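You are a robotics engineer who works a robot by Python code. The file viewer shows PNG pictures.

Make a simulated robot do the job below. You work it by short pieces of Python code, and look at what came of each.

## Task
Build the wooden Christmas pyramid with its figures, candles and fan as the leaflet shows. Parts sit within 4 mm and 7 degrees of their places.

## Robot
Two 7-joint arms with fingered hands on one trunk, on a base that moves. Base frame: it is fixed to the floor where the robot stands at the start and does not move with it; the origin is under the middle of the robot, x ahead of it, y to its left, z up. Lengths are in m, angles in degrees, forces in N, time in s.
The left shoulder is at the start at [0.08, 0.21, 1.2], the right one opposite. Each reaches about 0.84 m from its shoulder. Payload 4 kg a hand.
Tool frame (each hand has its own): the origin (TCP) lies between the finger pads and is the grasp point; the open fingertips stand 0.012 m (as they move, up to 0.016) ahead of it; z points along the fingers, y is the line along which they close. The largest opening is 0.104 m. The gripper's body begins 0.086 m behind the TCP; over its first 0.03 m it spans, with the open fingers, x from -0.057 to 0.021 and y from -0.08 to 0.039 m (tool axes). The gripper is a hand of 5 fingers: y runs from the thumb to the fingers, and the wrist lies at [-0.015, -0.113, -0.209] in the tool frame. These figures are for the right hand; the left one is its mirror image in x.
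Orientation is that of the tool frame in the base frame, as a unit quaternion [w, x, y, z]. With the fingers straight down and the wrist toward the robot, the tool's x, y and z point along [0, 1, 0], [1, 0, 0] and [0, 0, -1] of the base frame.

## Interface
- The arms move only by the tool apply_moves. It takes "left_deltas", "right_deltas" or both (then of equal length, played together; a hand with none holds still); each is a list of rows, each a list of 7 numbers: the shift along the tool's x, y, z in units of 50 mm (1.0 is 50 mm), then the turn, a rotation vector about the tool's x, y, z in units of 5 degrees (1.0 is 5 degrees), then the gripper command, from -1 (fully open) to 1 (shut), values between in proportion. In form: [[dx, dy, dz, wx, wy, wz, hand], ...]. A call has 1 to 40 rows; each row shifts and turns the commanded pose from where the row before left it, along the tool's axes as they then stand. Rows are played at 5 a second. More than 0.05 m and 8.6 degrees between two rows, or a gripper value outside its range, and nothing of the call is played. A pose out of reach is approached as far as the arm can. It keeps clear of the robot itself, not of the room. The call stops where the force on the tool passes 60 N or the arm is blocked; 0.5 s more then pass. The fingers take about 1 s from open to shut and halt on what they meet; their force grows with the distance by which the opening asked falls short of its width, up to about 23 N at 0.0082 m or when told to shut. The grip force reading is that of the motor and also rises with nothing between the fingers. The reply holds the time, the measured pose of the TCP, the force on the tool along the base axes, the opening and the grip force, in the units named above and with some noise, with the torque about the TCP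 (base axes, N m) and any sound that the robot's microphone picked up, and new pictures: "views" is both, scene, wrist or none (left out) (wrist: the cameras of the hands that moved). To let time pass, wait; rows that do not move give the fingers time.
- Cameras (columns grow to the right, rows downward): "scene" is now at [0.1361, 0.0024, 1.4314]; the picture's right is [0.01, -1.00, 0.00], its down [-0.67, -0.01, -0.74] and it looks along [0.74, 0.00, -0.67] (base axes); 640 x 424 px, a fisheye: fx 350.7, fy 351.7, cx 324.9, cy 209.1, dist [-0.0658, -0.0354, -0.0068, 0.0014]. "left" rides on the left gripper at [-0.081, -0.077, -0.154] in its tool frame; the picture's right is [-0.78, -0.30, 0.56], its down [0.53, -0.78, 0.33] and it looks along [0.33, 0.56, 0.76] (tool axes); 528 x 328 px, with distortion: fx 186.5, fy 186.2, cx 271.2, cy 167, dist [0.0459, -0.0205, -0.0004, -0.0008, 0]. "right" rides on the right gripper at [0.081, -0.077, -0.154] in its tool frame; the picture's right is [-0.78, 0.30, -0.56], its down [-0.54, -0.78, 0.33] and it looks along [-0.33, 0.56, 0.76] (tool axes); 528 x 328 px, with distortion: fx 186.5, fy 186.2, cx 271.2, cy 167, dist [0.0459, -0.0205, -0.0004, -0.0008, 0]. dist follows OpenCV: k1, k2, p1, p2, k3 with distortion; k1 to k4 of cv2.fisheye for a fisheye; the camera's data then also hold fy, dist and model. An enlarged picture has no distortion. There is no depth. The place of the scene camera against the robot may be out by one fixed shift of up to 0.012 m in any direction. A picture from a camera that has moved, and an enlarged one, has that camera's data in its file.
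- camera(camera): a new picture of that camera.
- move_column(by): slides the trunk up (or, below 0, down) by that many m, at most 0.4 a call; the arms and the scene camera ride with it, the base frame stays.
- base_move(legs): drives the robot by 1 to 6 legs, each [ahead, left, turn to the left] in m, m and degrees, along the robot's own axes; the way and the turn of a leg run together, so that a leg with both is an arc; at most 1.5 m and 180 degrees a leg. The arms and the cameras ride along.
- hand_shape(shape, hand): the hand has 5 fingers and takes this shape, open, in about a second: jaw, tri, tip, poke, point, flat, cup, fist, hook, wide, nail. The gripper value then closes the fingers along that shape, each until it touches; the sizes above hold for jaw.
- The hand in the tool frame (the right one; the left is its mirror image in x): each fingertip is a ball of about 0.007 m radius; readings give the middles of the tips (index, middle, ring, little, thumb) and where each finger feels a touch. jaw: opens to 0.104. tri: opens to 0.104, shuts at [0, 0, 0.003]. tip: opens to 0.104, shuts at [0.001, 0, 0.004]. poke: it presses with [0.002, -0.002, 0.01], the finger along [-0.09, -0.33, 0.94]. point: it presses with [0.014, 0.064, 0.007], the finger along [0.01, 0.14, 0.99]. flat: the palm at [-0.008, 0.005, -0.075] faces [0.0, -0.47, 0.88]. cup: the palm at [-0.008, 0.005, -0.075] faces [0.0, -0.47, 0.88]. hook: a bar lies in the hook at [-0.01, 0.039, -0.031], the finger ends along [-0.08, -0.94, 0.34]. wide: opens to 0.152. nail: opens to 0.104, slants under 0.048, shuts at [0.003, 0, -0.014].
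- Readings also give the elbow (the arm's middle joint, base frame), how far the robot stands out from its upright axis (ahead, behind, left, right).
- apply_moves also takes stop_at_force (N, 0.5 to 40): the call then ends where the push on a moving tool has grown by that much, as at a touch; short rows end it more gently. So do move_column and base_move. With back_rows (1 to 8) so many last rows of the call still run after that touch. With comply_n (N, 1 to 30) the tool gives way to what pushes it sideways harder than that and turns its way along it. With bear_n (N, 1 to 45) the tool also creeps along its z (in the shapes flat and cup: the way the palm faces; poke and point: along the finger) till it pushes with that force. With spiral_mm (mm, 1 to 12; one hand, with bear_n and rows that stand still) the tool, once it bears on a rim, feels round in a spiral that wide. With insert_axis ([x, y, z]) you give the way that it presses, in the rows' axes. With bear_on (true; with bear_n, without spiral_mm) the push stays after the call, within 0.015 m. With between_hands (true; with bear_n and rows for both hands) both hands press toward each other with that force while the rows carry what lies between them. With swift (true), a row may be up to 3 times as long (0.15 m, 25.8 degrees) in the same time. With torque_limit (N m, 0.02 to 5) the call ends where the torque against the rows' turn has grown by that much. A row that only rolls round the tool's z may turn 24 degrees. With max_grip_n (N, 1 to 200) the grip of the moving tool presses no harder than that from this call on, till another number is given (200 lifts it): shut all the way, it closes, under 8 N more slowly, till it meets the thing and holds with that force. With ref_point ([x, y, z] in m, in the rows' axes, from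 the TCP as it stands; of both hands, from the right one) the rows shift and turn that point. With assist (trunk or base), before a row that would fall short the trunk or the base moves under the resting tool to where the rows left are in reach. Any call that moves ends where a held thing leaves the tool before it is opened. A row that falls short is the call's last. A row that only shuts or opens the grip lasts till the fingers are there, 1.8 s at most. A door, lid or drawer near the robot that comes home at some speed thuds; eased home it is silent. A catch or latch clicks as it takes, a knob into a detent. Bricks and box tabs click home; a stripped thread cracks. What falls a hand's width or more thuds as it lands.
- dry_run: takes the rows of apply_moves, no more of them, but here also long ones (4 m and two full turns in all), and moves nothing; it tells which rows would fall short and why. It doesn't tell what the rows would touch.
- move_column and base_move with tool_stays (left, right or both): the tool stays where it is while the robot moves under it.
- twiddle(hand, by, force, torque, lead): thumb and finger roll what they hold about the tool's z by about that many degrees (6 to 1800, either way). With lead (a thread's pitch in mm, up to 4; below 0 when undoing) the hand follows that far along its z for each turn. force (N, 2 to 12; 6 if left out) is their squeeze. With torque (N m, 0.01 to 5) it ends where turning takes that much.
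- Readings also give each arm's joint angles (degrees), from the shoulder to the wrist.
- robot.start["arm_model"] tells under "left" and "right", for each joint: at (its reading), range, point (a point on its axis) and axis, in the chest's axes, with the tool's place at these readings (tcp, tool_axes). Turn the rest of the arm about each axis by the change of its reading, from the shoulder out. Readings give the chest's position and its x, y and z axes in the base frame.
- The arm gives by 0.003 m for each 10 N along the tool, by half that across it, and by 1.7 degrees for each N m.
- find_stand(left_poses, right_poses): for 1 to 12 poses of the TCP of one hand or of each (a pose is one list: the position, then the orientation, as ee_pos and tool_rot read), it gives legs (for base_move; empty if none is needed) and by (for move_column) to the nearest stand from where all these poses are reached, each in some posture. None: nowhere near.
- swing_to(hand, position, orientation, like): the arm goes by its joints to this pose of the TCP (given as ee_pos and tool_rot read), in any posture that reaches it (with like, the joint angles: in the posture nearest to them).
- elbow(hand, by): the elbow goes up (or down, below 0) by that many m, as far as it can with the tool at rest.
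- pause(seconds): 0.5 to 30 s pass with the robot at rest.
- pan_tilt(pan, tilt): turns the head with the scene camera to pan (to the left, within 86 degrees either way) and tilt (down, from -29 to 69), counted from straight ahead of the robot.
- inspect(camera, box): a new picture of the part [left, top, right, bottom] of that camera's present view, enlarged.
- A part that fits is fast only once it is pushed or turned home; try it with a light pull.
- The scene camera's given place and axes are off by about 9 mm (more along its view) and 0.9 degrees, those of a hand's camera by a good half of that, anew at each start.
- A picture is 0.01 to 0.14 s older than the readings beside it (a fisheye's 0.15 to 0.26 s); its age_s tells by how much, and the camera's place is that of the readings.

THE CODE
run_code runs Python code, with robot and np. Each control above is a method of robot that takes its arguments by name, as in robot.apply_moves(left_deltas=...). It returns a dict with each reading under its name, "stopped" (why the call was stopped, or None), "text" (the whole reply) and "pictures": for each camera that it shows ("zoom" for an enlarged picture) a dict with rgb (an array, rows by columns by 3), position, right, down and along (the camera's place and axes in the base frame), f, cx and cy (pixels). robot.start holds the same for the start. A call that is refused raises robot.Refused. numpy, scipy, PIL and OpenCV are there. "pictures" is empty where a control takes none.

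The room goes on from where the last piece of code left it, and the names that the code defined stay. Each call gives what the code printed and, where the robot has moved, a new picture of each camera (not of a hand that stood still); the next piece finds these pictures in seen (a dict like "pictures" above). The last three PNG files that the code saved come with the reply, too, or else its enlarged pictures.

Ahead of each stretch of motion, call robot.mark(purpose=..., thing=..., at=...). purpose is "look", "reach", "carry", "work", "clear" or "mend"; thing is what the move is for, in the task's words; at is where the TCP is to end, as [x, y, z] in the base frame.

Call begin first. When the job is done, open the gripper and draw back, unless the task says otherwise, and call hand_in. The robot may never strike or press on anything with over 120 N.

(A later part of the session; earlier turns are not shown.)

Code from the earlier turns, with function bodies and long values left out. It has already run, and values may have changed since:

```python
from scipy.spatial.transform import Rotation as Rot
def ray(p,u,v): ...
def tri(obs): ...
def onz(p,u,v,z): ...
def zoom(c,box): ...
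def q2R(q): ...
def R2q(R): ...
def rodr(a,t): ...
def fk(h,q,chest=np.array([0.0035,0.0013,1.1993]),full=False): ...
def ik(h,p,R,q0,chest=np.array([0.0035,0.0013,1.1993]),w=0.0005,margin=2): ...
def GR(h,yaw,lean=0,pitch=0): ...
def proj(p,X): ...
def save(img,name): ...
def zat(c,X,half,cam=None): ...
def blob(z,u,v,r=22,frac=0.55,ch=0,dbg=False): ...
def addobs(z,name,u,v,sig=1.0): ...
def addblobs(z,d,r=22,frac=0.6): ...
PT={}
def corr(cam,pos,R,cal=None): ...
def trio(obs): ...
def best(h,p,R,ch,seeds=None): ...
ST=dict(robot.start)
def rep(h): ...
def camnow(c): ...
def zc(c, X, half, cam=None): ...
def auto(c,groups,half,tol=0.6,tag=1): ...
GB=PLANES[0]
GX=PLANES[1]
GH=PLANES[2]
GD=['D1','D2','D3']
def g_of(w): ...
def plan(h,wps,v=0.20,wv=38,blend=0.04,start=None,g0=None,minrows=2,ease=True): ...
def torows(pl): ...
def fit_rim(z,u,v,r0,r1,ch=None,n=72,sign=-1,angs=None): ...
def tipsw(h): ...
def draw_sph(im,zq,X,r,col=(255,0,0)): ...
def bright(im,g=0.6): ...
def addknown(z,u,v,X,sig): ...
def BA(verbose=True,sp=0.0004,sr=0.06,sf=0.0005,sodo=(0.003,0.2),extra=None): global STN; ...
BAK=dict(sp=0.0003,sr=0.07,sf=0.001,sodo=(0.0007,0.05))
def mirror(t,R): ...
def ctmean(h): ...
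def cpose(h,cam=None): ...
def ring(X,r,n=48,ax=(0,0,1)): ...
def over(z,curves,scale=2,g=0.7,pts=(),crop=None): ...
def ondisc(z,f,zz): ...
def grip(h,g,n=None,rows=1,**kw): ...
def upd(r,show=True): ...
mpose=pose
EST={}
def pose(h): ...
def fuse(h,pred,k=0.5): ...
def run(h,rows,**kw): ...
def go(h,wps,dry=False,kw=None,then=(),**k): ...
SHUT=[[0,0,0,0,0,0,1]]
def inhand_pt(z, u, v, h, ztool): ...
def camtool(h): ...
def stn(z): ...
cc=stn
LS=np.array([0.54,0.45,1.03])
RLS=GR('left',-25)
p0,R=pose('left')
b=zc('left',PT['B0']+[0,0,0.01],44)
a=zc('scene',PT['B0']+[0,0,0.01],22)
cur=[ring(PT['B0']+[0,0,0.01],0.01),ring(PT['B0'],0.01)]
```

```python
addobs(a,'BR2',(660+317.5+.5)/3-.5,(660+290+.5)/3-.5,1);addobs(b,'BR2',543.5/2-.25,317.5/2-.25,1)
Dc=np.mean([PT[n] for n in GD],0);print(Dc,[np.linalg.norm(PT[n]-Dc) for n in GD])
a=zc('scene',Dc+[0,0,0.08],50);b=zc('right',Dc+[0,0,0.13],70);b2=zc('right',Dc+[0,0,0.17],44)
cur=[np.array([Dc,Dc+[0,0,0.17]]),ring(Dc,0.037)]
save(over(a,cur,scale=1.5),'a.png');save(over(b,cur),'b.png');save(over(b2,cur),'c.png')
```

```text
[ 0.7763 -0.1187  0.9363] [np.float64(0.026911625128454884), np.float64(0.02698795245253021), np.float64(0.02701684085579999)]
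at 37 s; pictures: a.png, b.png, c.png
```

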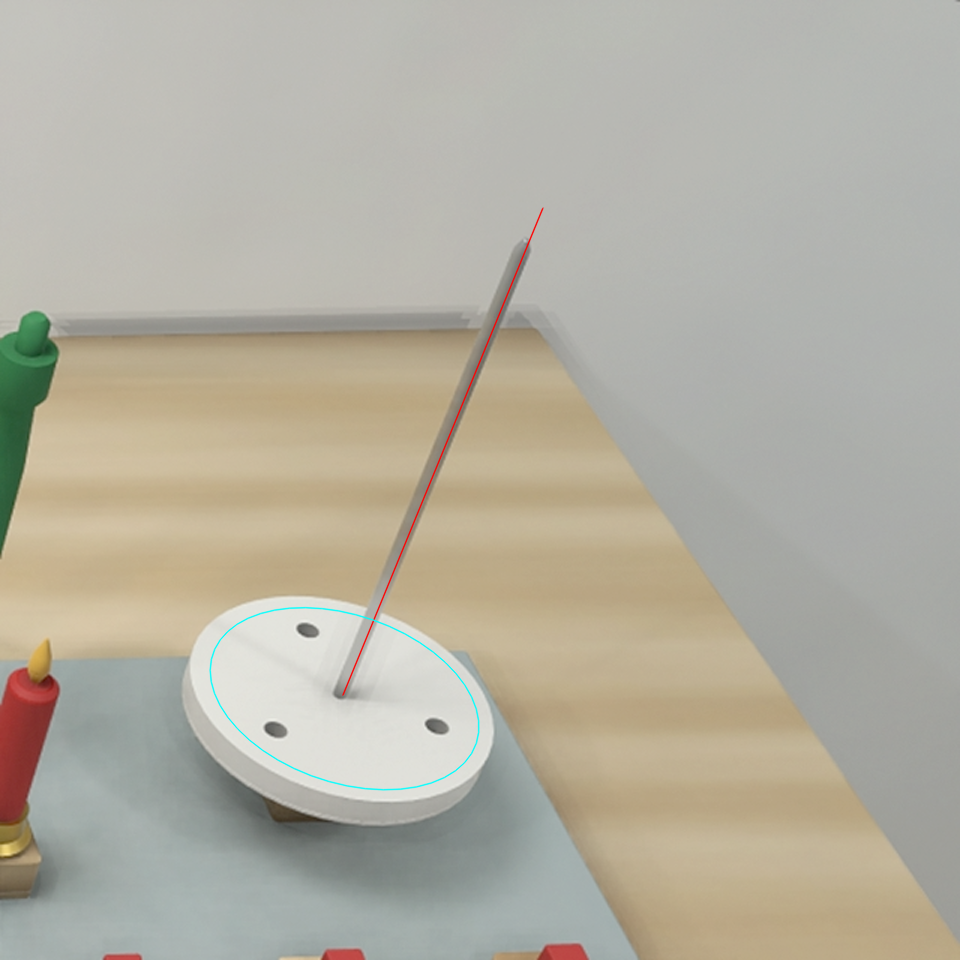

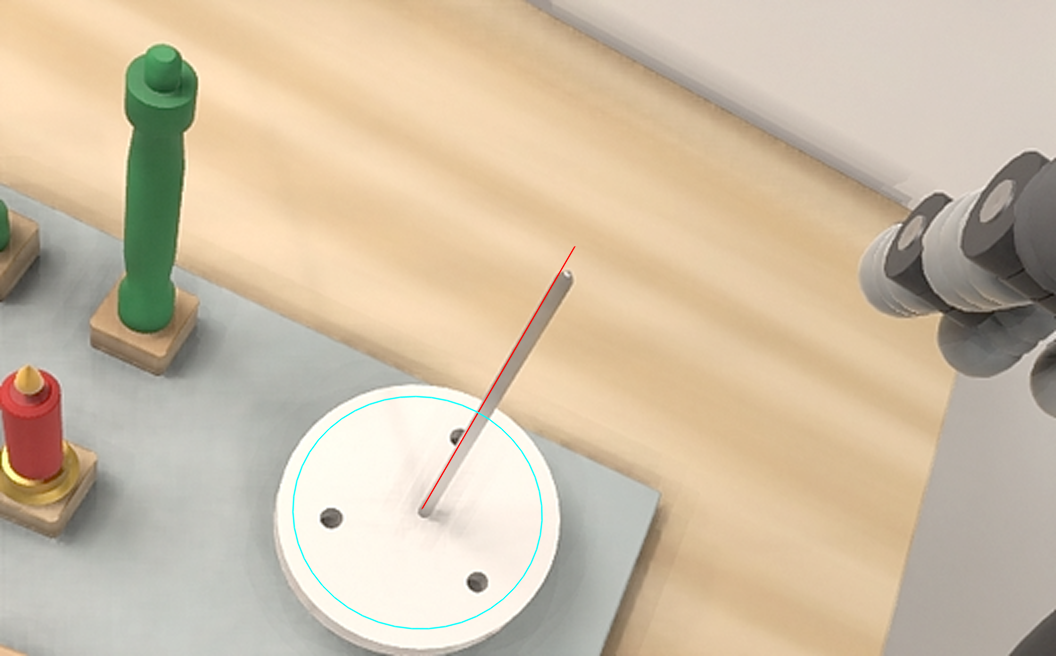

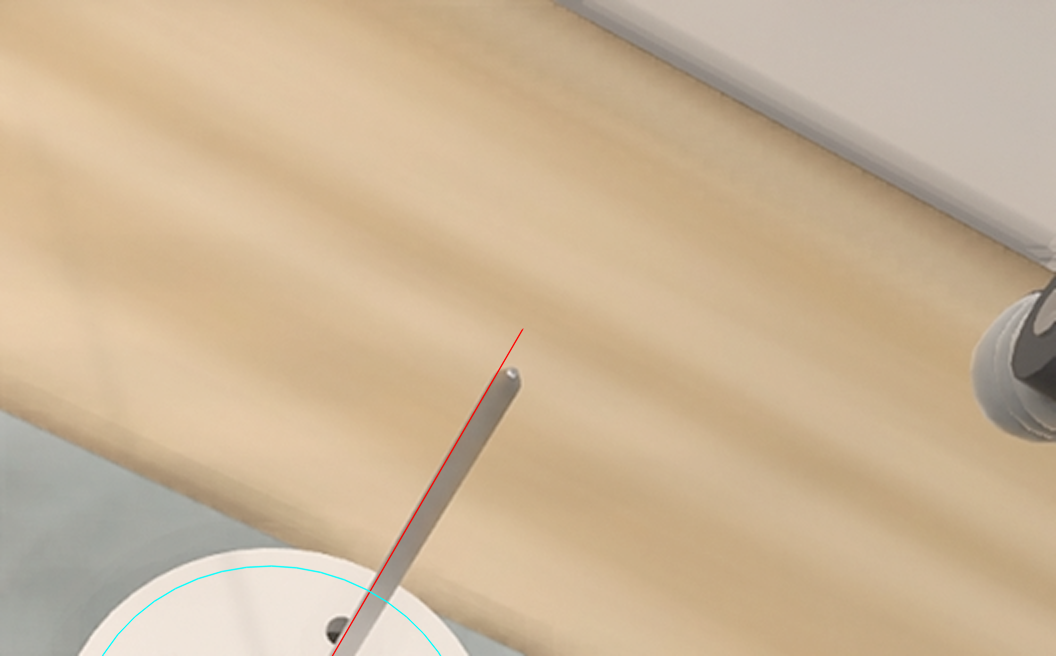

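```python
addobs(a,'ST',525.5/1.5-.17,240/1.5-.17,1.5);addobs(b2,'ST',512/2-.25,372/2-.25,1.5)
_=auto('scene',[GD],25,tag=5);_=auto('right',[GD,GH],44,tag=5)
sd=BA(**BAK);print(PT['ST'],sd['ST'],PT['BR2'],np.mean([PT[n] for n in GD],0))
RS=GR('right',35)
robot.mark(purpose='reach',thing='shaft with platter',at=[float(x) for x in PT['ST']-[0,0,0.018]])
r=upd(robot.hand_shape(shape='tip',hand='right'));print(ST['right_fingertips'])
r=go('right',[(PT['ST']+[0,0,0.022],RS,g_of(0.028))],v=0.15)
T=tipsw('right');print(ST['right_fingertips'])
z1=zc('right',T[[0,4]].mean(0),55);a=zc('scene',T[[0,4]].mean(0),30)
ims=[]
for z in (z1,a):
    im=over(z,[np.array([PT['ST'],PT['ST']-[0,0,0.1]])],scale=2 if z is z1 else 1.5);s=2 if z is z1 else 1.5
    z_=cc(z);z_['f']=z['f']*s;z_['cx']=(z['cx']+.5)*s-.5;z_['cy']=(z['cy']+.5)*s-.5
    for k in (0,4):draw_sph(im,z_,T[k],0.007,(0,255,0))
    ims.append(im)
save(ims[0],'a.png');save(ims[1],'b.png')
```

```text
scene D1:-2.7,-0.0(1.00) D2:-3.2,-0.2(1.00) D3:-2.8,-0.1(1.00)
right D1:x D2:1.4,3.2(0.99) D3:2.0,2.9(0.99)
right Hb:2.0,-0.4(1.00) Hbr:2.0,-0.3(1.00) Hfr:1.7,-0.3(1.00) Hf:1.6,-0.4(1.00) Hfl:1.5,-0.5(1.00) Hbl:1.6,-0.5(1.00)
scene mm [-3.2 12.7 14.8] deg [ 0.39 -0.59 -0.2 ] sd [1.1 1.5 1.3] [0.12 0.1  0.08] f% -0.01 rms 0.33
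left mm [-3.  -0.5 -2.6] deg [ 0.69  0.23 -0.48] sd [0.5 0.6 1. ] [0.1  0.08 0.07] f% -0.02 rms 0.41
right mm [-2.6 -2.6  1.6] deg [ 0.04  0.02 -0.75] sd [1.4 1.2 1.3] [0.13 0.15 0.12] f% 0.03 rms 0.38
cost 71.2 odo [-0.5  0.2] 0.01 stn rms 0.14 0.036 worst [('K', 'left', 2.0), ('K', 'scene', 1.4), ('Pfl', 'left', 1.0), ('D2', 'right', 0.9)]
[ 0.7769 -0.1195  1.0958] [0.0015 0.0009 0.0015] [0.6042 0.2816 0.9212] [ 0.7763 -0.119   0.9361]
[[0.0004, 0.0577, 0.0019], [-0.0091, -0.0039, -0.0432], [-0.0259, -0.0066, -0.0522], [-0.0359, -0.0088, -0.0547], [-0.0005, -0.0591, 0.0019]]
right est [ 0.778  -0.1179  1.1168] meas-pred mm [ 1.6  2.2 -1.4] deg [-0.2 -0.  -0.1] F [0.8, 0.7, 0.6] T [0.03, 0.02, 0.0] w 0.0315 gf 10.7 q [ 41  85 -57  51  82 -79 -29] t 39.8
[[0.0014, 0.0147, 0.0018], [-0.0086, -0.0036, -0.0492], [-0.0244, -0.0076, -0.0562], [-0.0363, -0.0074, -0.0629], [0.0014, -0.0203, 0.0021]]
at 40 s; pictures: scene, right, a.png, b.png
```

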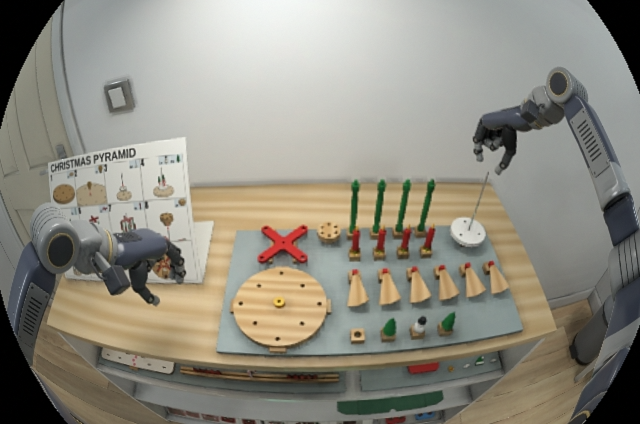

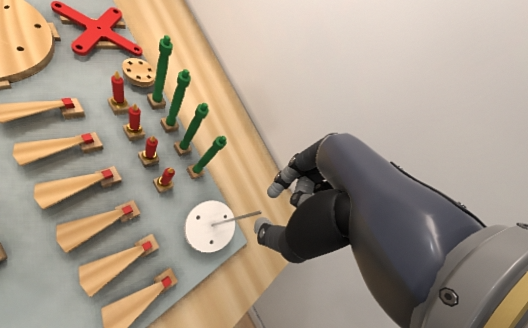

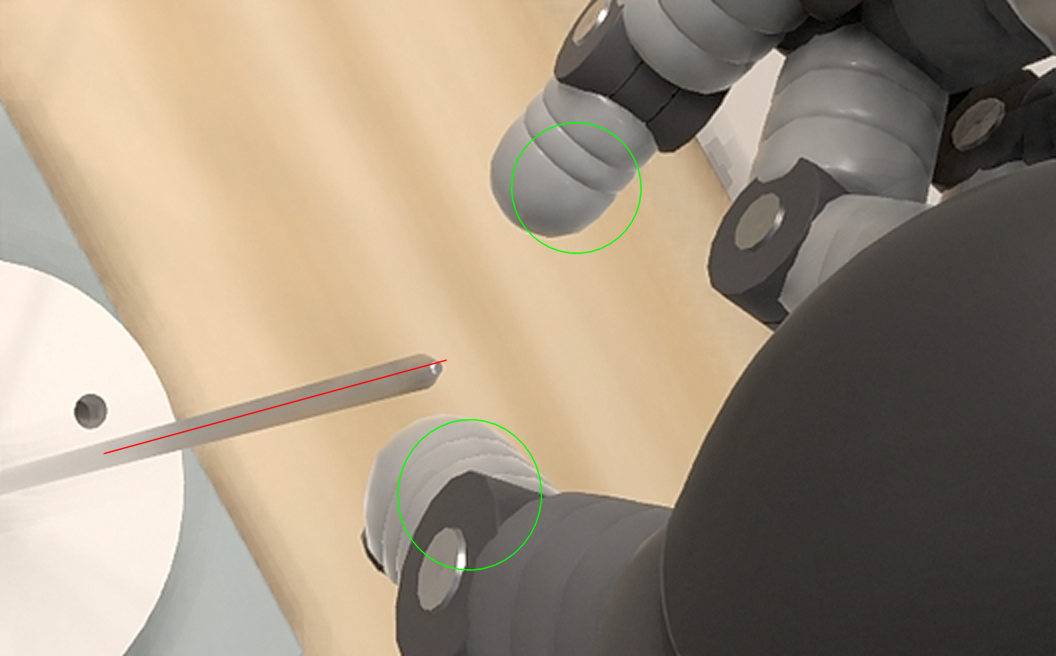

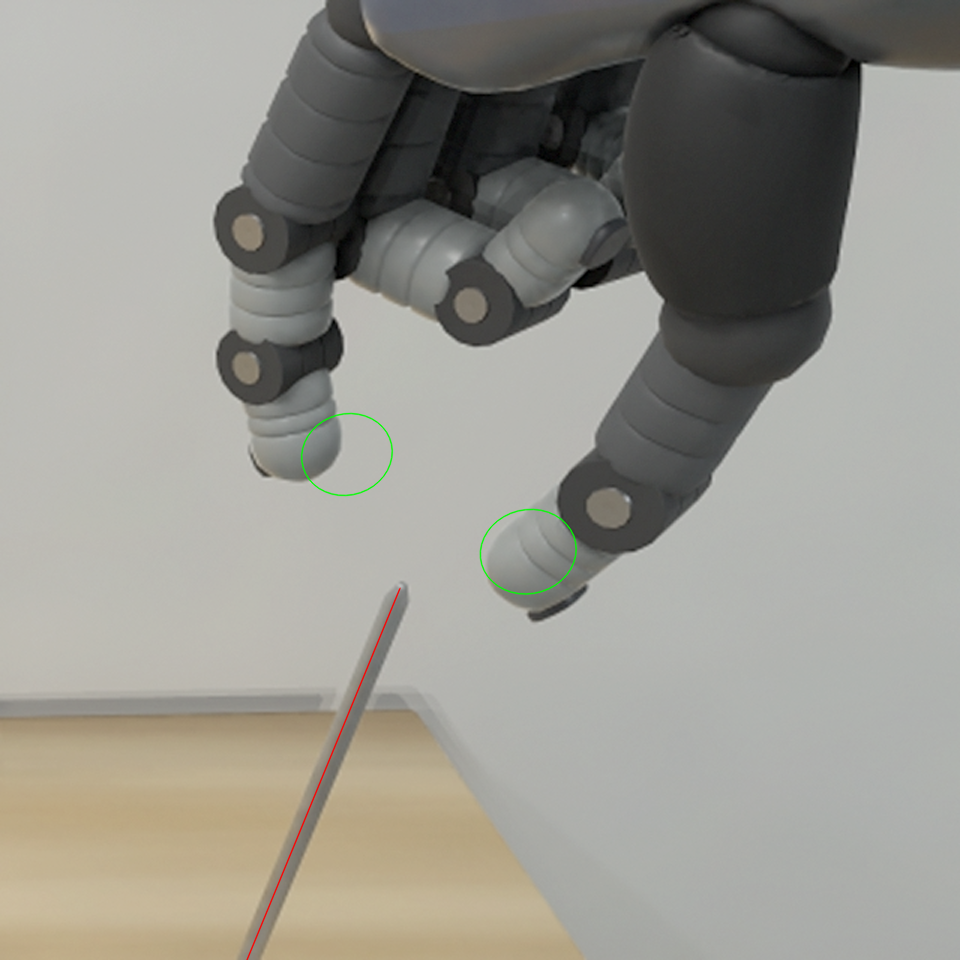

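```python
addobs(z1,'ST',435/2-.25,368/2-.25,1.5)
_=auto('right',[GD,GH,['X0','Xfr','Xfl','Xbr']],48,tag=6)
sd=BA(**BAK);print(PT['ST'],sd['ST'])
gp=PT['ST']-[0,0,0.016]-RS[:,0]*0.001
r=go('right',[(gp+[0,0,0.02],RS,g_of(0.028)),(gp,RS,g_of(0.028))],v=0.05,blend=0.005)
def showtips(h,z,curves=(),s=2,ks=(0,4),g=0.7,pts=()):
    T=tipsw(h);im=over(z,curves,scale=s,g=g,pts=pts);z_=cc(z);z_['f']=z['f']*s;z_['cx']=(z['cx']+.5)*s-.5;z_['cy']=(z['cy']+.5)*s-.5
    for k in ks:draw_sph(im,z_,T[k],0.007,(0,255,0))
    return im
T=tipsw('right');print(ST['right_fingertips'])
z1=zc('right',T[[0,4]].mean(0),55);a=zc('scene',T[[0,4]].mean(0),30)
cur=[np.array([PT['ST'],PT['ST']-[0,0,0.1]])]
save(showtips('right',z1,cur),'a.png');save(showtips('right',a,cur,1.5),'b.png')
```

```text
right D1:-3.1,2.9(1.00) D2:-4.0,2.8(1.00) D3:-3.7,2.7(0.99)
right Hb:-1.5,1.7(0.99) Hbr:-1.7,1.7(0.99) Hfr:-1.5,1.7(1.00) Hf:-1.5,1.8(0.99) Hfl:-1.4,1.7(0.99) Hbl:-1.3,1.7(0.99)
right X0:-1.1,0.7(1.01) Xfr:-1.5,0.7(1.02) Xfl:-1.4,0.6(1.02) Xbr:-1.2,0.6(1.01)
scene mm [-3.  12.5 14.7] deg [ 0.37 -0.58 -0.19] sd [1.1 1.4 1.2] [0.12 0.1  0.08] f% -0.02 rms 0.35
left mm [-3.  -0.7 -2.6] deg [ 0.69  0.26 -0.46] sd [0.5 0.6 1. ] [0.1  0.08 0.07] f% -0.02 rms 0.4
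right mm [-1.5 -2.8  1.8] deg [ 0.02 -0.04 -0.79] sd [1.  1.  1.2] [0.11 0.11 0.1 ] f% 0.03 rms 0.39
cost 76.6 odo [-0.4  0.1] 0.02 stn rms 0.15 0.037 worst [('K', 'left', 1.7), ('K', 'scene', 1.6), ('Pfl', 'left', 1.0), ('D3', 'right', 1.0)]
[ 0.777  -0.1201  1.0956] [0.0013 0.0007 0.0014]
right est [ 0.7772 -0.1217  1.0794] meas-pred mm [-0.9 -1.9 -0.5] deg [-0.1 -0.2 -0.2] F [0.3, 0.4, -0.1] T [-0.03, 0.03, 0.0] w 0.0265 gf 0.0 q [ 42  80 -57  53  80 -76 -30] t 41.3
[[-0.0001, 0.0194, 0.0046], [-0.0088, -0.0032, -0.0474], [-0.0244, -0.0076, -0.0562], [-0.0357, -0.0081, -0.0622], [-0.0008, -0.0222, 0.0022]]
at 41 s; pictures: scene, right, a.png, b.png
```

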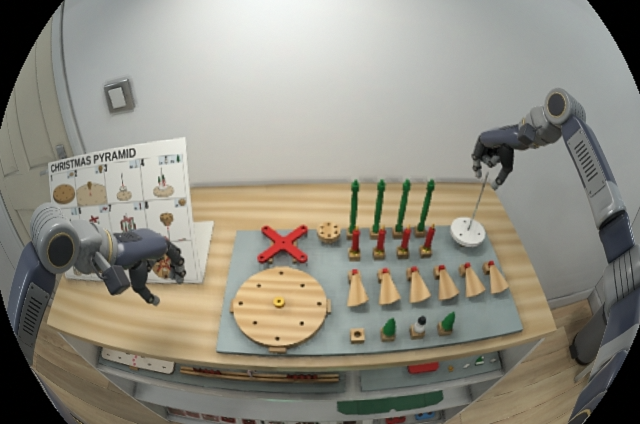

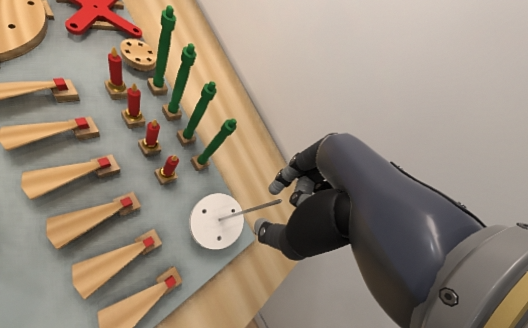

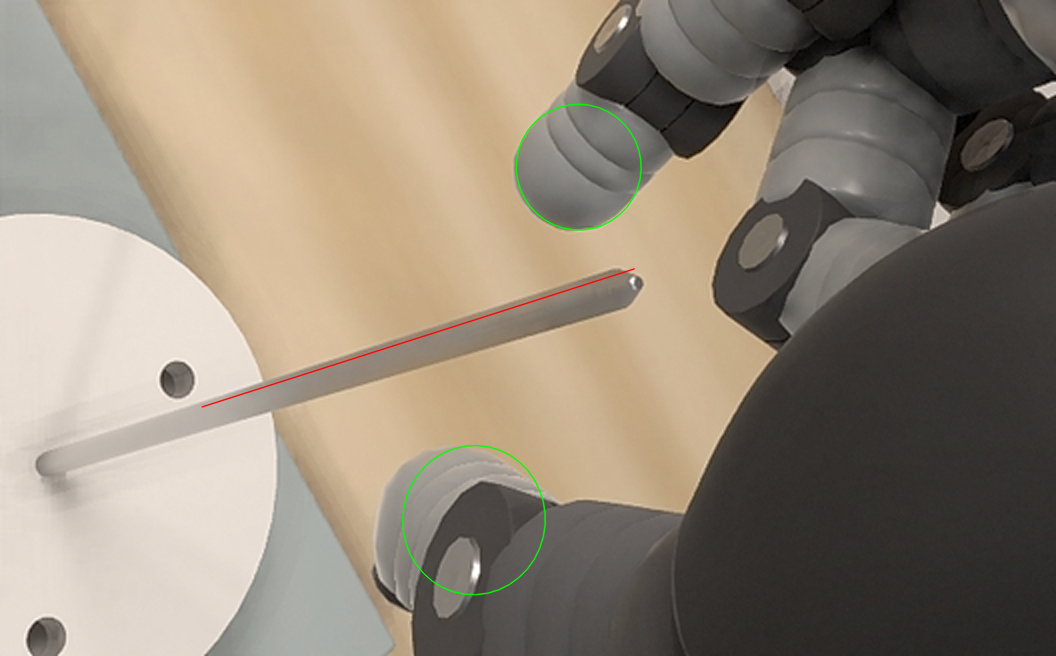

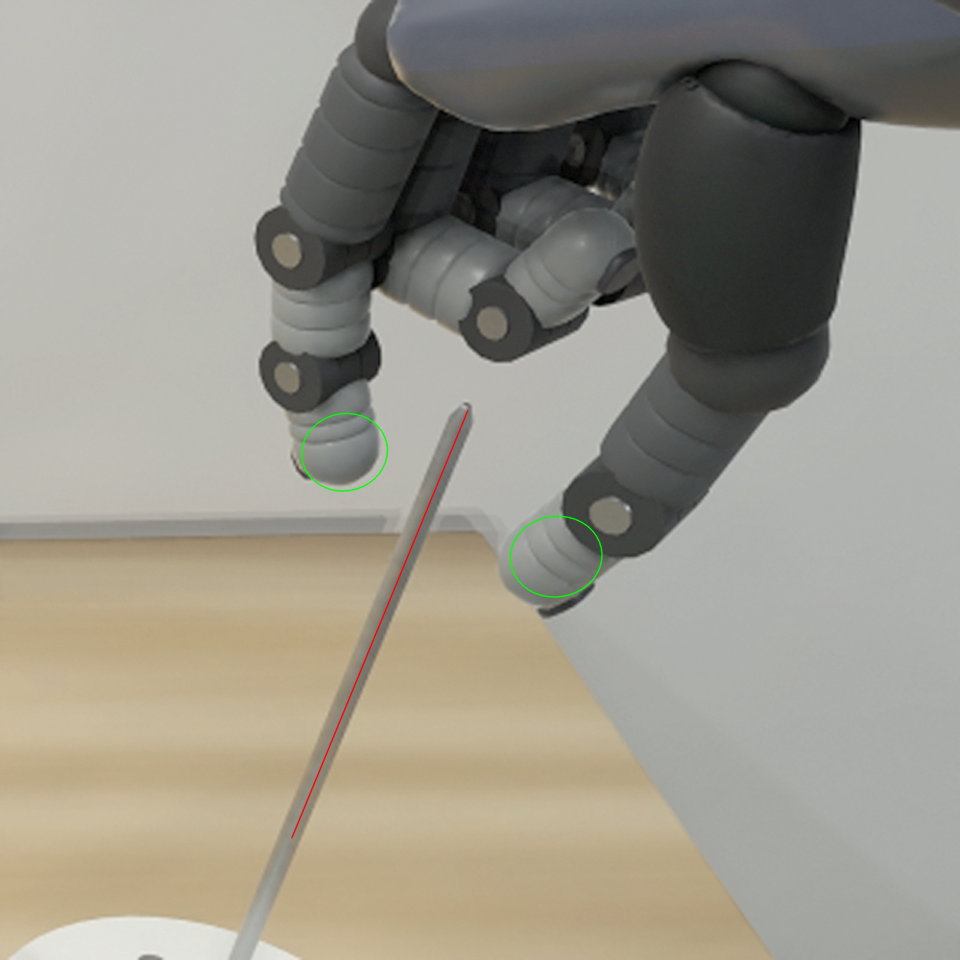

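```python
def U(u,v,s): return (u+.5)/s-.5,(v+.5)/s-.5
addobs(z1,'ST',*U(635,283,2),1.5);addobs(a,'ST',*U(466,407,1.5),1.5)
_=auto('right',[GD,GH],48,tag=7);_=auto('scene',[GD,GH,GB],45,tag=7)
addknown(z1,*U(577,168,2),T[0],5);addknown(z1,*U(460,533,2),T[4],8);addknown(a,*U(337,447,1.5),T[0],5);addknown(a,*U(548,560,1.5),T[4],6)
sd=BA(**BAK)
I,e1=tri([(cc(z1),*U(577,168,2)),(cc(a),*U(337,447,1.5))]);Th,e2=tri([(cc(z1),*U(460,533,2)),(cc(a),*U(548,560,1.5))]);S,e3=tri([(cc(z1),*U(635,283,2)),(cc(a),*U(466,407,1.5))])
p,R=pose('right');print(e1,e2,e3,PT['ST'],S)
for X in(I,Th,S):print(R.T@(X-p)*1e3)
```

```text
right D1:1.0,5.6(1.00) D2:0.5,5.7(1.00) D3:0.7,5.9(1.00)
right Hb:1.6,6.0(0.99) Hbr:1.5,6.0(1.00) Hfr:1.7,6.2(1.00) Hf:1.7,6.6(0.98) Hfl:1.7,6.5(0.99) Hbl:1.8,6.3(0.99)
scene D1:-0.6,-0.7(1.00) D2:-0.8,-0.7(1.00) D3:-0.9,-0.7(1.00)
scene Hb:-1.3,-0.4(0.99) Hbr:-1.2,-0.3(1.00) Hfr:-1.2,-0.3(1.01) Hf:-1.3,-0.4(0.99) Hfl:-1.2,-0.4(1.00) Hbl:-1.1,-0.4(1.00)
scene B0:x Cb:-0.6,-0.4(1.00) Cr:-0.7,-0.5(1.00) Cf:-0.9,-0.4(1.01) Cl:-0.5,-0.5(1.00) Pbr:-0.6,-0.3(1.00) Pfr:-0.7,-0.5(1.00) Pfl:-0.7,-0.5(1.00) Pbl:-0.6,-0.4(0.99)
scene mm [-3.2 12.4 14.6] deg [ 0.36 -0.53 -0.18] sd [1.1 1.3 1.1] [0.11 0.09 0.07] f% -0.02 rms 0.33
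left mm [-3.  -0.7 -2.4] deg [ 0.73  0.28 -0.46] sd [0.5 0.6 0.9] [0.09 0.08 0.06] f% -0.02 rms 0.4
right mm [-0.9 -3.3  1.7] deg [-0.02 -0.04 -0.81] sd [0.7 0.7 1. ] [0.1  0.1  0.08] f% 0.03 rms 0.38
cost 86.3 odo [-0.3  0.2] 0.02 stn rms 0.16 0.04 worst [('K', 'scene', 1.8), ('K', 'left', 1.5), ('Pfl', 'left', 1.0), ('D3', 'right', 0.9)]
[0.0, 0.0] [0.3, 0.3] [0.1, 0.1] [ 0.7775 -0.1207  1.0957] [ 0.7774 -0.1207  1.0958]
[ 0.2901 19.9481  3.7513]
[ -0.3561 -22.5055   2.862 ]
[  0.7374   0.6856 -16.407 ]
at 41 s; pictures: 266_zoom.png, 267_zoom.png, 268_zoom.png
```

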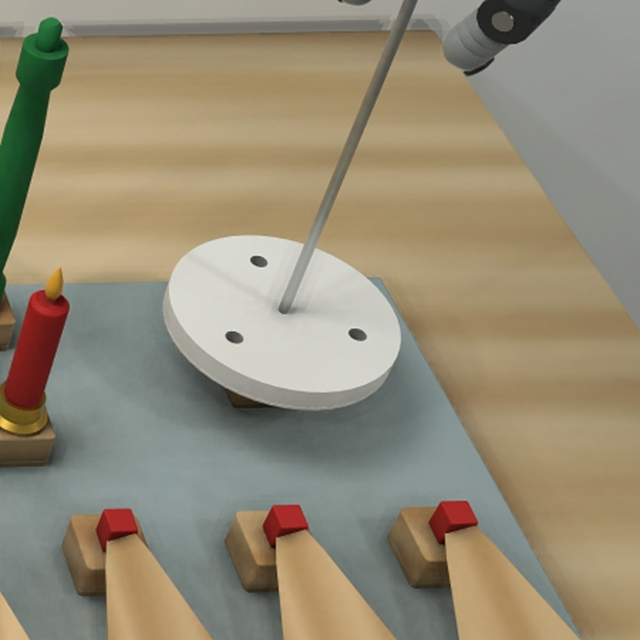

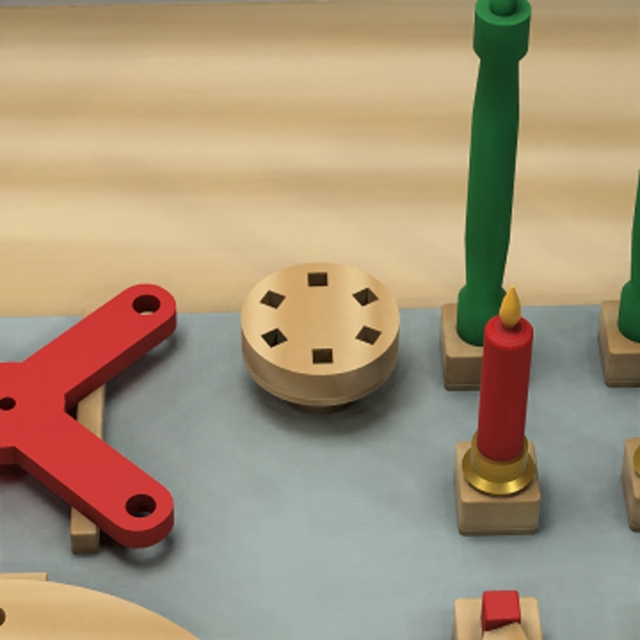

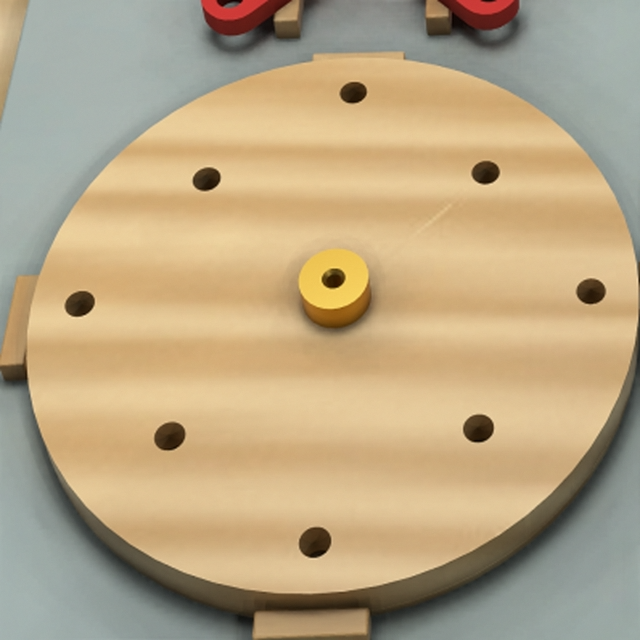

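```python
r=run('right',SHUT,max_grip_n=7)
T=tipsw('right')
z1=zc('right',T[[0,4]].mean(0),55);a=zc('scene',T[[0,4]].mean(0),24)
save(showtips('right',z1,cur),'a.png');save(showtips('right',a,cur,1.2),'b.png')
```

```text
>> left_mean force: [0.0, 0.09, 0.03]
  >> right_mean force: [-0.01, 0.08, 0.16]
right est [ 0.7771 -0.122   1.0794] meas-pred mm [-0.4 -0.8  0.1] deg [-0.1 -0.1 -0.1] F [0.6, 0.0, -0.2] T [0.0, 0.01, 0.0] w 0.0 gf 4.7 q [ 42  80 -57  53  80 -76 -30] t 43.7
at 44 s; pictures: scene, right, a.png, b.png
```

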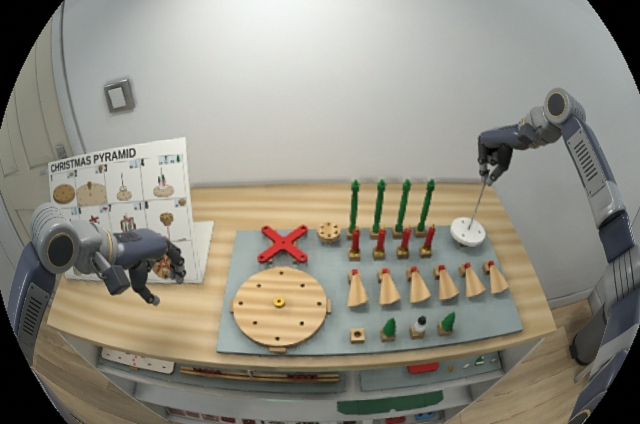

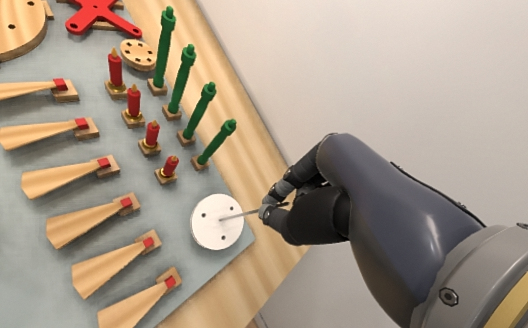

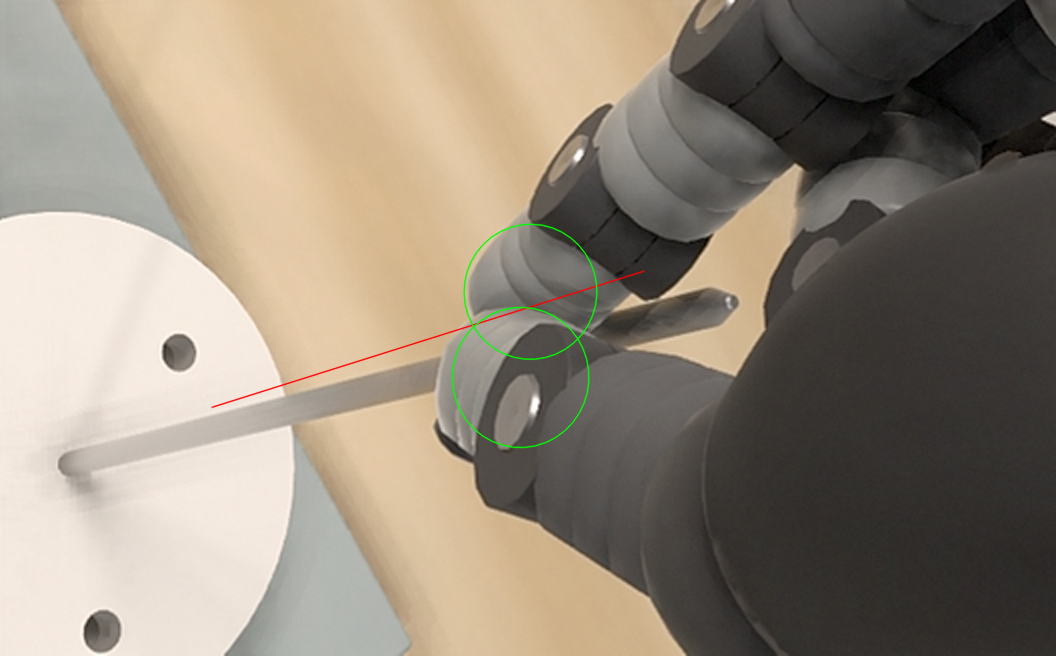

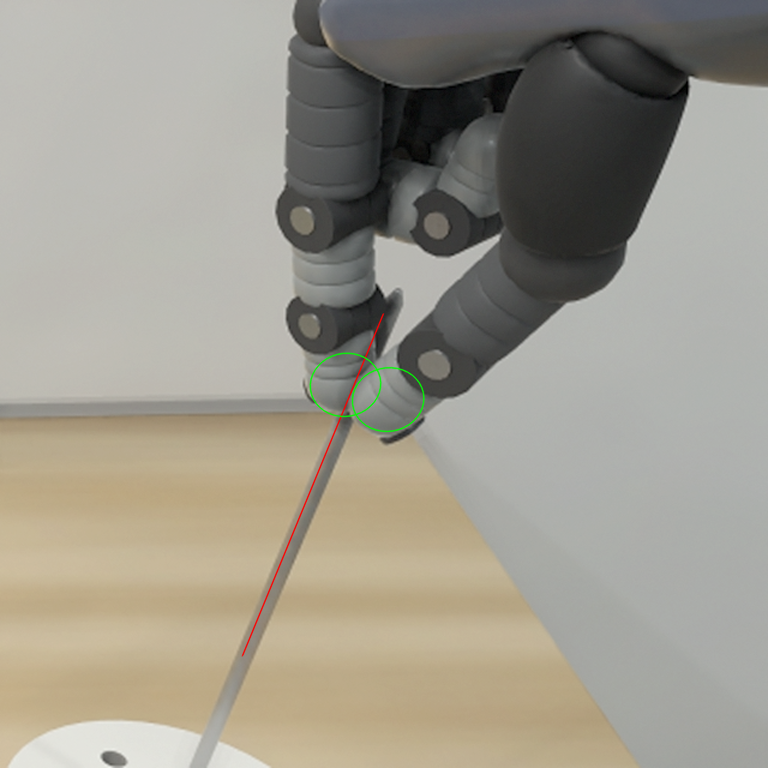

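```python
RS2=GR('right',10,30)
robot.mark(purpose='mend',thing='shaft with platter',at=[0.7763,-0.119,0.935])
p0,R=pose('right')
r=go('right',[(p0+[0,0,0.001],None,g_of(0.05)),(p0+[0,0,0.035],RS,g_of(0.08)),(p0+[0,-0.004,0.048],RS2,-1)],v=0.08,blend=0.01)
r=upd(robot.hand_shape(shape='tri',hand='right'));print(ST['right_fingertips'])
a=zc('scene',Dc+[0,0,0.07],50);b=zc('right',Dc,60)
cur=[np.array([Dc,Dc+[0,0,0.16]]),ring(Dc,0.042)]
save(over(a,cur,scale=1.5,pts=[PT[n] for n in GD]),'a.png');save(over(b,cur,pts=[PT[n] for n in GD]),'b.png')
```

```text
right est [ 0.777  -0.1264  1.1281] meas-pred mm [ 0.1 -0.7  1.6] deg [0.2 0.2 0.5] F [-0.8, 0.7, -0.2] T [0.03, 0.06, 0.04] w 0.0944 gf 0.0 q [ 43  81 -48  44  87 -80  -6] t 47.1
[[0.0074, 0.0581, 0.003], [-0.0099, 0.0533, 0.0036], [-0.025, -0.007, -0.0558], [-0.0356, -0.0091, -0.0622], [0.0, -0.0599, 0.0003]]
at 49 s; pictures: scene, right, a.png, b.png
```

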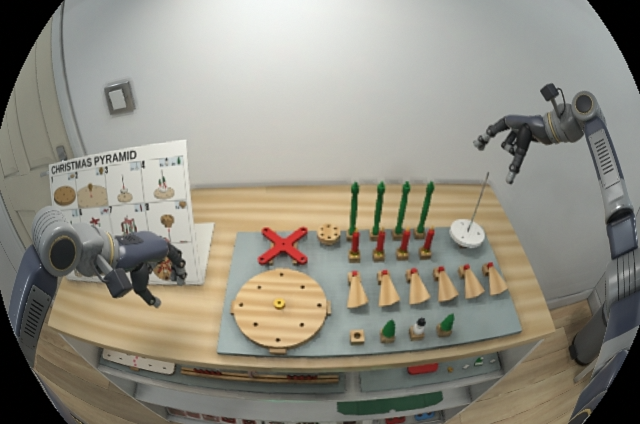

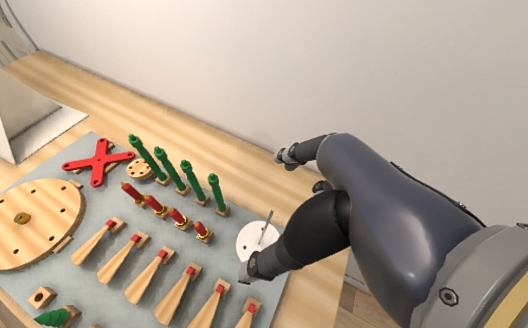

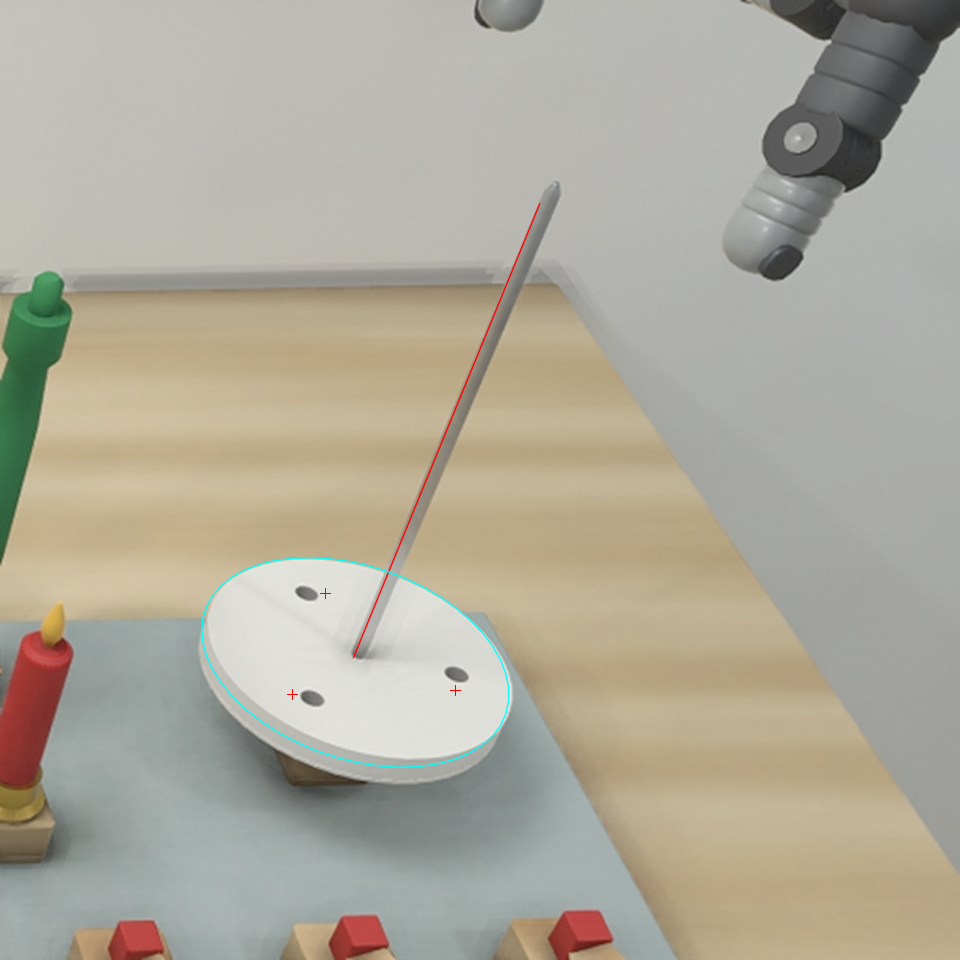

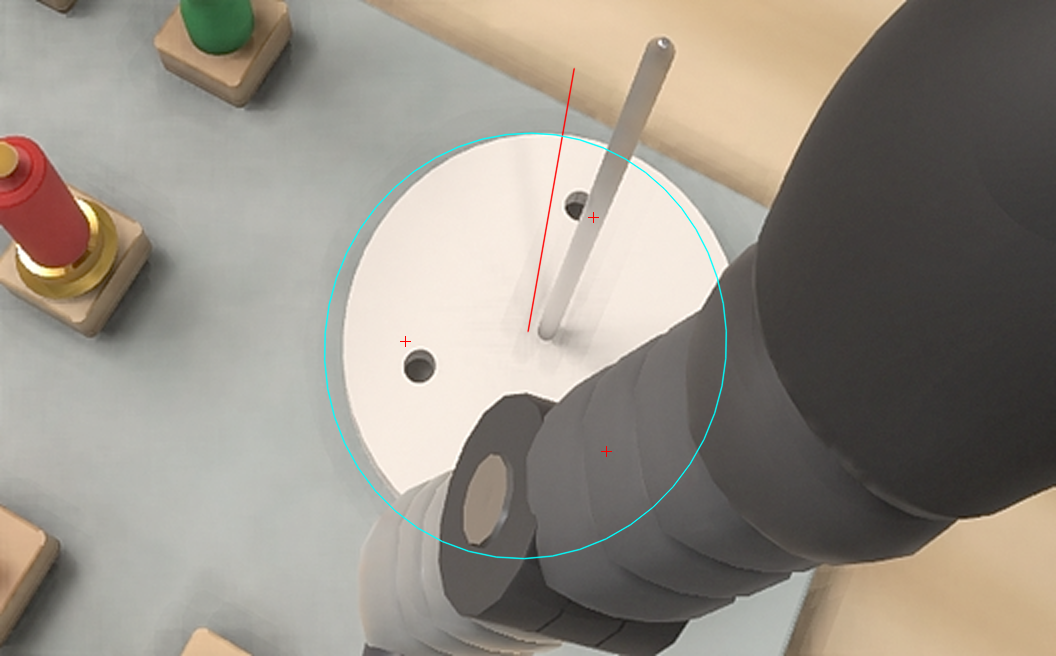

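```python
GB=['Cb','Cr','Cf','Cl','Pbr','Pfr','Pfl','Pbl']
_=auto('right',[GH,GX,GB],50,tol=1.0,tag=8);_=auto('scene',[GH,GB],45,tag=8)
sd=BA(**BAK)
top,e1=tri([(cc(a),*U(556,185,1.5)),(cc(b),*U(662,44,2))]);cen,e2=tri([(cc(a),*U(358.5,655,1.5)),(cc(b),*U(547,332,2))]);h3,e3=tri([(cc(a),*U(312,698,1.5)),(cc(b),*U(419.5,366,2))])
print(top,cen,h3,e1,e2,e3);ax=(top-cen)/np.linalg.norm(top-cen);print(ax,np.linalg.norm(top-cen),np.degrees(np.arctan2(*(h3-cen)[[1,0]])))
zb1=zc('scene',[0.69,-0.13,0.915],45);zb2=zc('right',[0.69,-0.09,0.915],75)
save(over(zb1,[],scale=1.5),'a.png');save(over(zb2,[]),'b.png')
```

```text
right Hb:x Hbr:x Hfr:1.9,-0.5(1.00) Hf:1.7,-0.5(0.99) Hfl:1.7,-0.5(0.99) Hbl:1.8,-0.5(1.00)
right X0:0.9,-0.2(1.00) Xbl:0.5,-0.2(1.01) Xbr:1.1,-0.4(1.01) Xfl:0.7,-0.0(1.01) Xfr:1.2,-0.2(1.02)
right Cr:2.1,1.6(1.01) Cl:0.6,1.7(1.00) Pbr:1.7,1.3(1.00) Pbl:1.2,1.2(1.00)
scene Hb:-0.8,-0.2(0.99) Hbr:-0.9,-0.1(1.00) Hfr:-0.8,-0.1(1.01) Hf:-1.0,-0.1(1.00) Hfl:-0.9,-0.2(1.00) Hbl:-0.9,-0.2(1.00)
scene Cb:-0.6,-0.1(1.00) Cr:-0.8,-0.2(1.01) Cf:-0.8,-0.4(1.01) Cl:-0.3,-0.3(1.00) Pbr:-0.7,-0.1(1.00) Pfr:-0.6,-0.3(1.00) Pfl:-0.6,-0.3(1.00) Pbl:-0.4,-0.2(1.00)
scene mm [-3.  12.8 14.7] deg [ 0.39 -0.53 -0.16] sd [1.  1.2 1. ] [0.1  0.09 0.06] f% -0.02 rms 0.33
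left mm [-3.  -0.6 -2.1] deg [ 0.76  0.29 -0.46] sd [0.5 0.6 0.8] [0.09 0.07 0.06] f% -0.02 rms 0.41
right mm [-1.3 -3.   2.1] deg [-0.03 -0.   -0.73] sd [0.7 0.7 0.9] [0.09 0.09 0.07] f% 0.03 rms 0.39
cost 92.2 odo [-0.2  0.2] 0.01 stn rms 0.16 0.039 worst [('K', 'scene', 1.9), ('K', 'left', 1.4), ('K', 'left', 1.0), ('Pfl', 'left', 1.0)]
[ 0.7847 -0.1266  1.0954] [ 0.7778 -0.1217  0.9354] [ 0.7588 -0.1024  0.9371] [0.1, 0.1] [0.3, 0.3] [0.3, 0.3]
[ 0.043  -0.0308  0.9986] 0.16025154177847192 134.5071066519711
at 52 s; pictures: a.png, b.png
```

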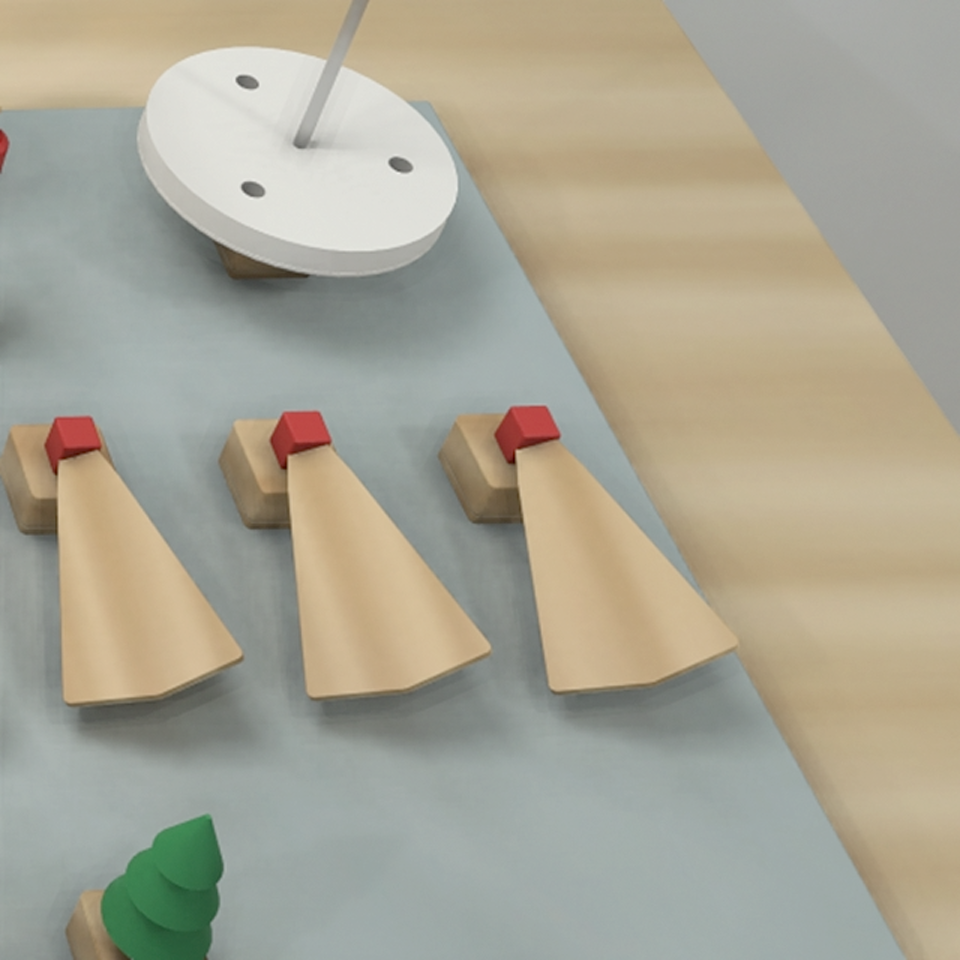

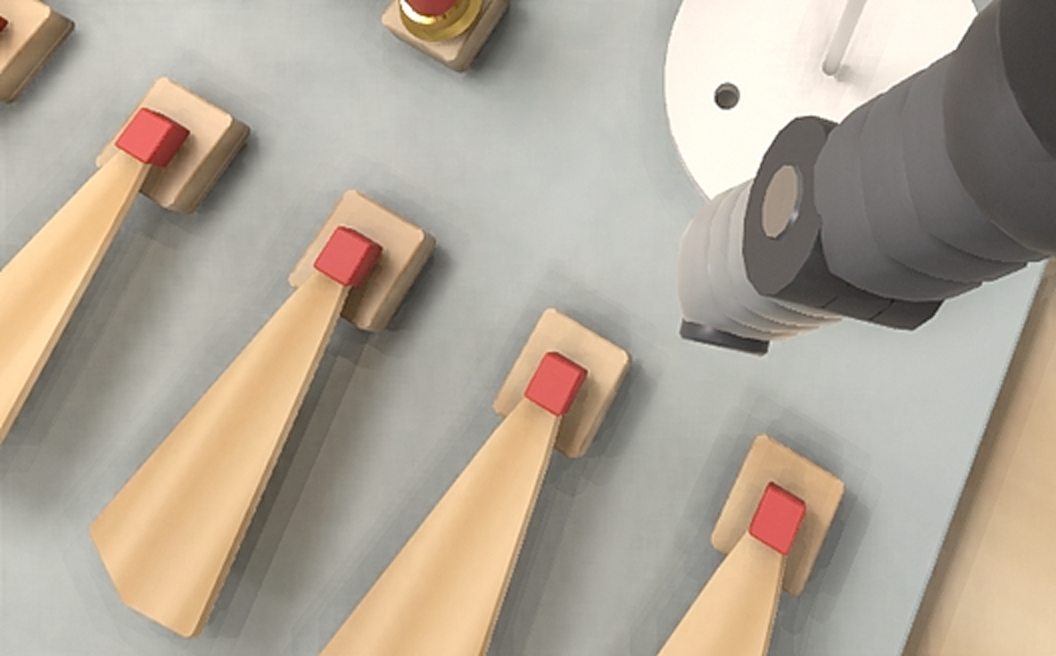

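```python
for n,s,r_ in [('R6',(534,419),(777,520)),('R5',(306,426),(554,386)),('R4',(77,431),(342,257))]:
    addobs(zb1,n,*U(*s,1.5),1.5);addobs(zb2,n,*U(*r_,2),1.5)
    print(n,tri([(cc(zb1),*U(*s,1.5)),(cc(zb2),*U(*r_,2))]))
def align(a,b):
    a=np.array(a,float)/np.linalg.norm(a);b=np.array(b,float)/np.linalg.norm(b);v=np.cross(a,b);s=np.linalg.norm(v)
    return np.eye(3) if s<1e-9 else Rot.from_rotvec(v/s*np.arctan2(s,a@b)).as_matrix()
RG=align([0,0,1],ax)@GR('right',14,30)
gp=cen-0.004*ax-0.003*RG[:,2]
robot.mark(purpose='reach',thing='shaft with platter',at=[float(x) for x in gp])
wp=[(gp+0.15*ax,RG,-1),(gp+0.03*ax,RG,-1),(gp,RG,-1,0.05)]
go('right',wp,dry=True,v=0.13,blend=0.015)
r=go('right',wp,v=0.13,blend=0.015)
a=zc('scene',gp,35);b=zc('right',gp,85)
cur=[np.array([cen,top]),ring(cen,0.042,ax=ax),ring(cen-0.008*ax,0.042,ax=ax)]
save(showtips('right',a,cur,1.5,ks=(0,1,4)),'a.png');save(showtips('right',b,cur,ks=(0,1,4)),'b.png')
```

```text
R6 (array([ 0.6908, -0.1595,  0.923 ]), [0.5, 0.5])
R5 (array([ 0.6877, -0.1   ,  0.9223]), [0.7, 0.7])
R4 (array([ 0.6848, -0.0398,  0.9226]), [0.6, 0.6])
11 rows: every row is in reach
right est [ 0.7787 -0.1233  0.9338] meas-pred mm [ 0.9 -0.3  0. ] deg [ 0.2  0.1 -0. ] F [0.0, -0.4, 0.2] T [0.02, 0.02, 0.01] w 0.0976 gf 0.0 q [ 36  66 -47  26  87 -70 -30] t 54.9
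at 55 s; pictures: scene, right, a.png, b.png
```

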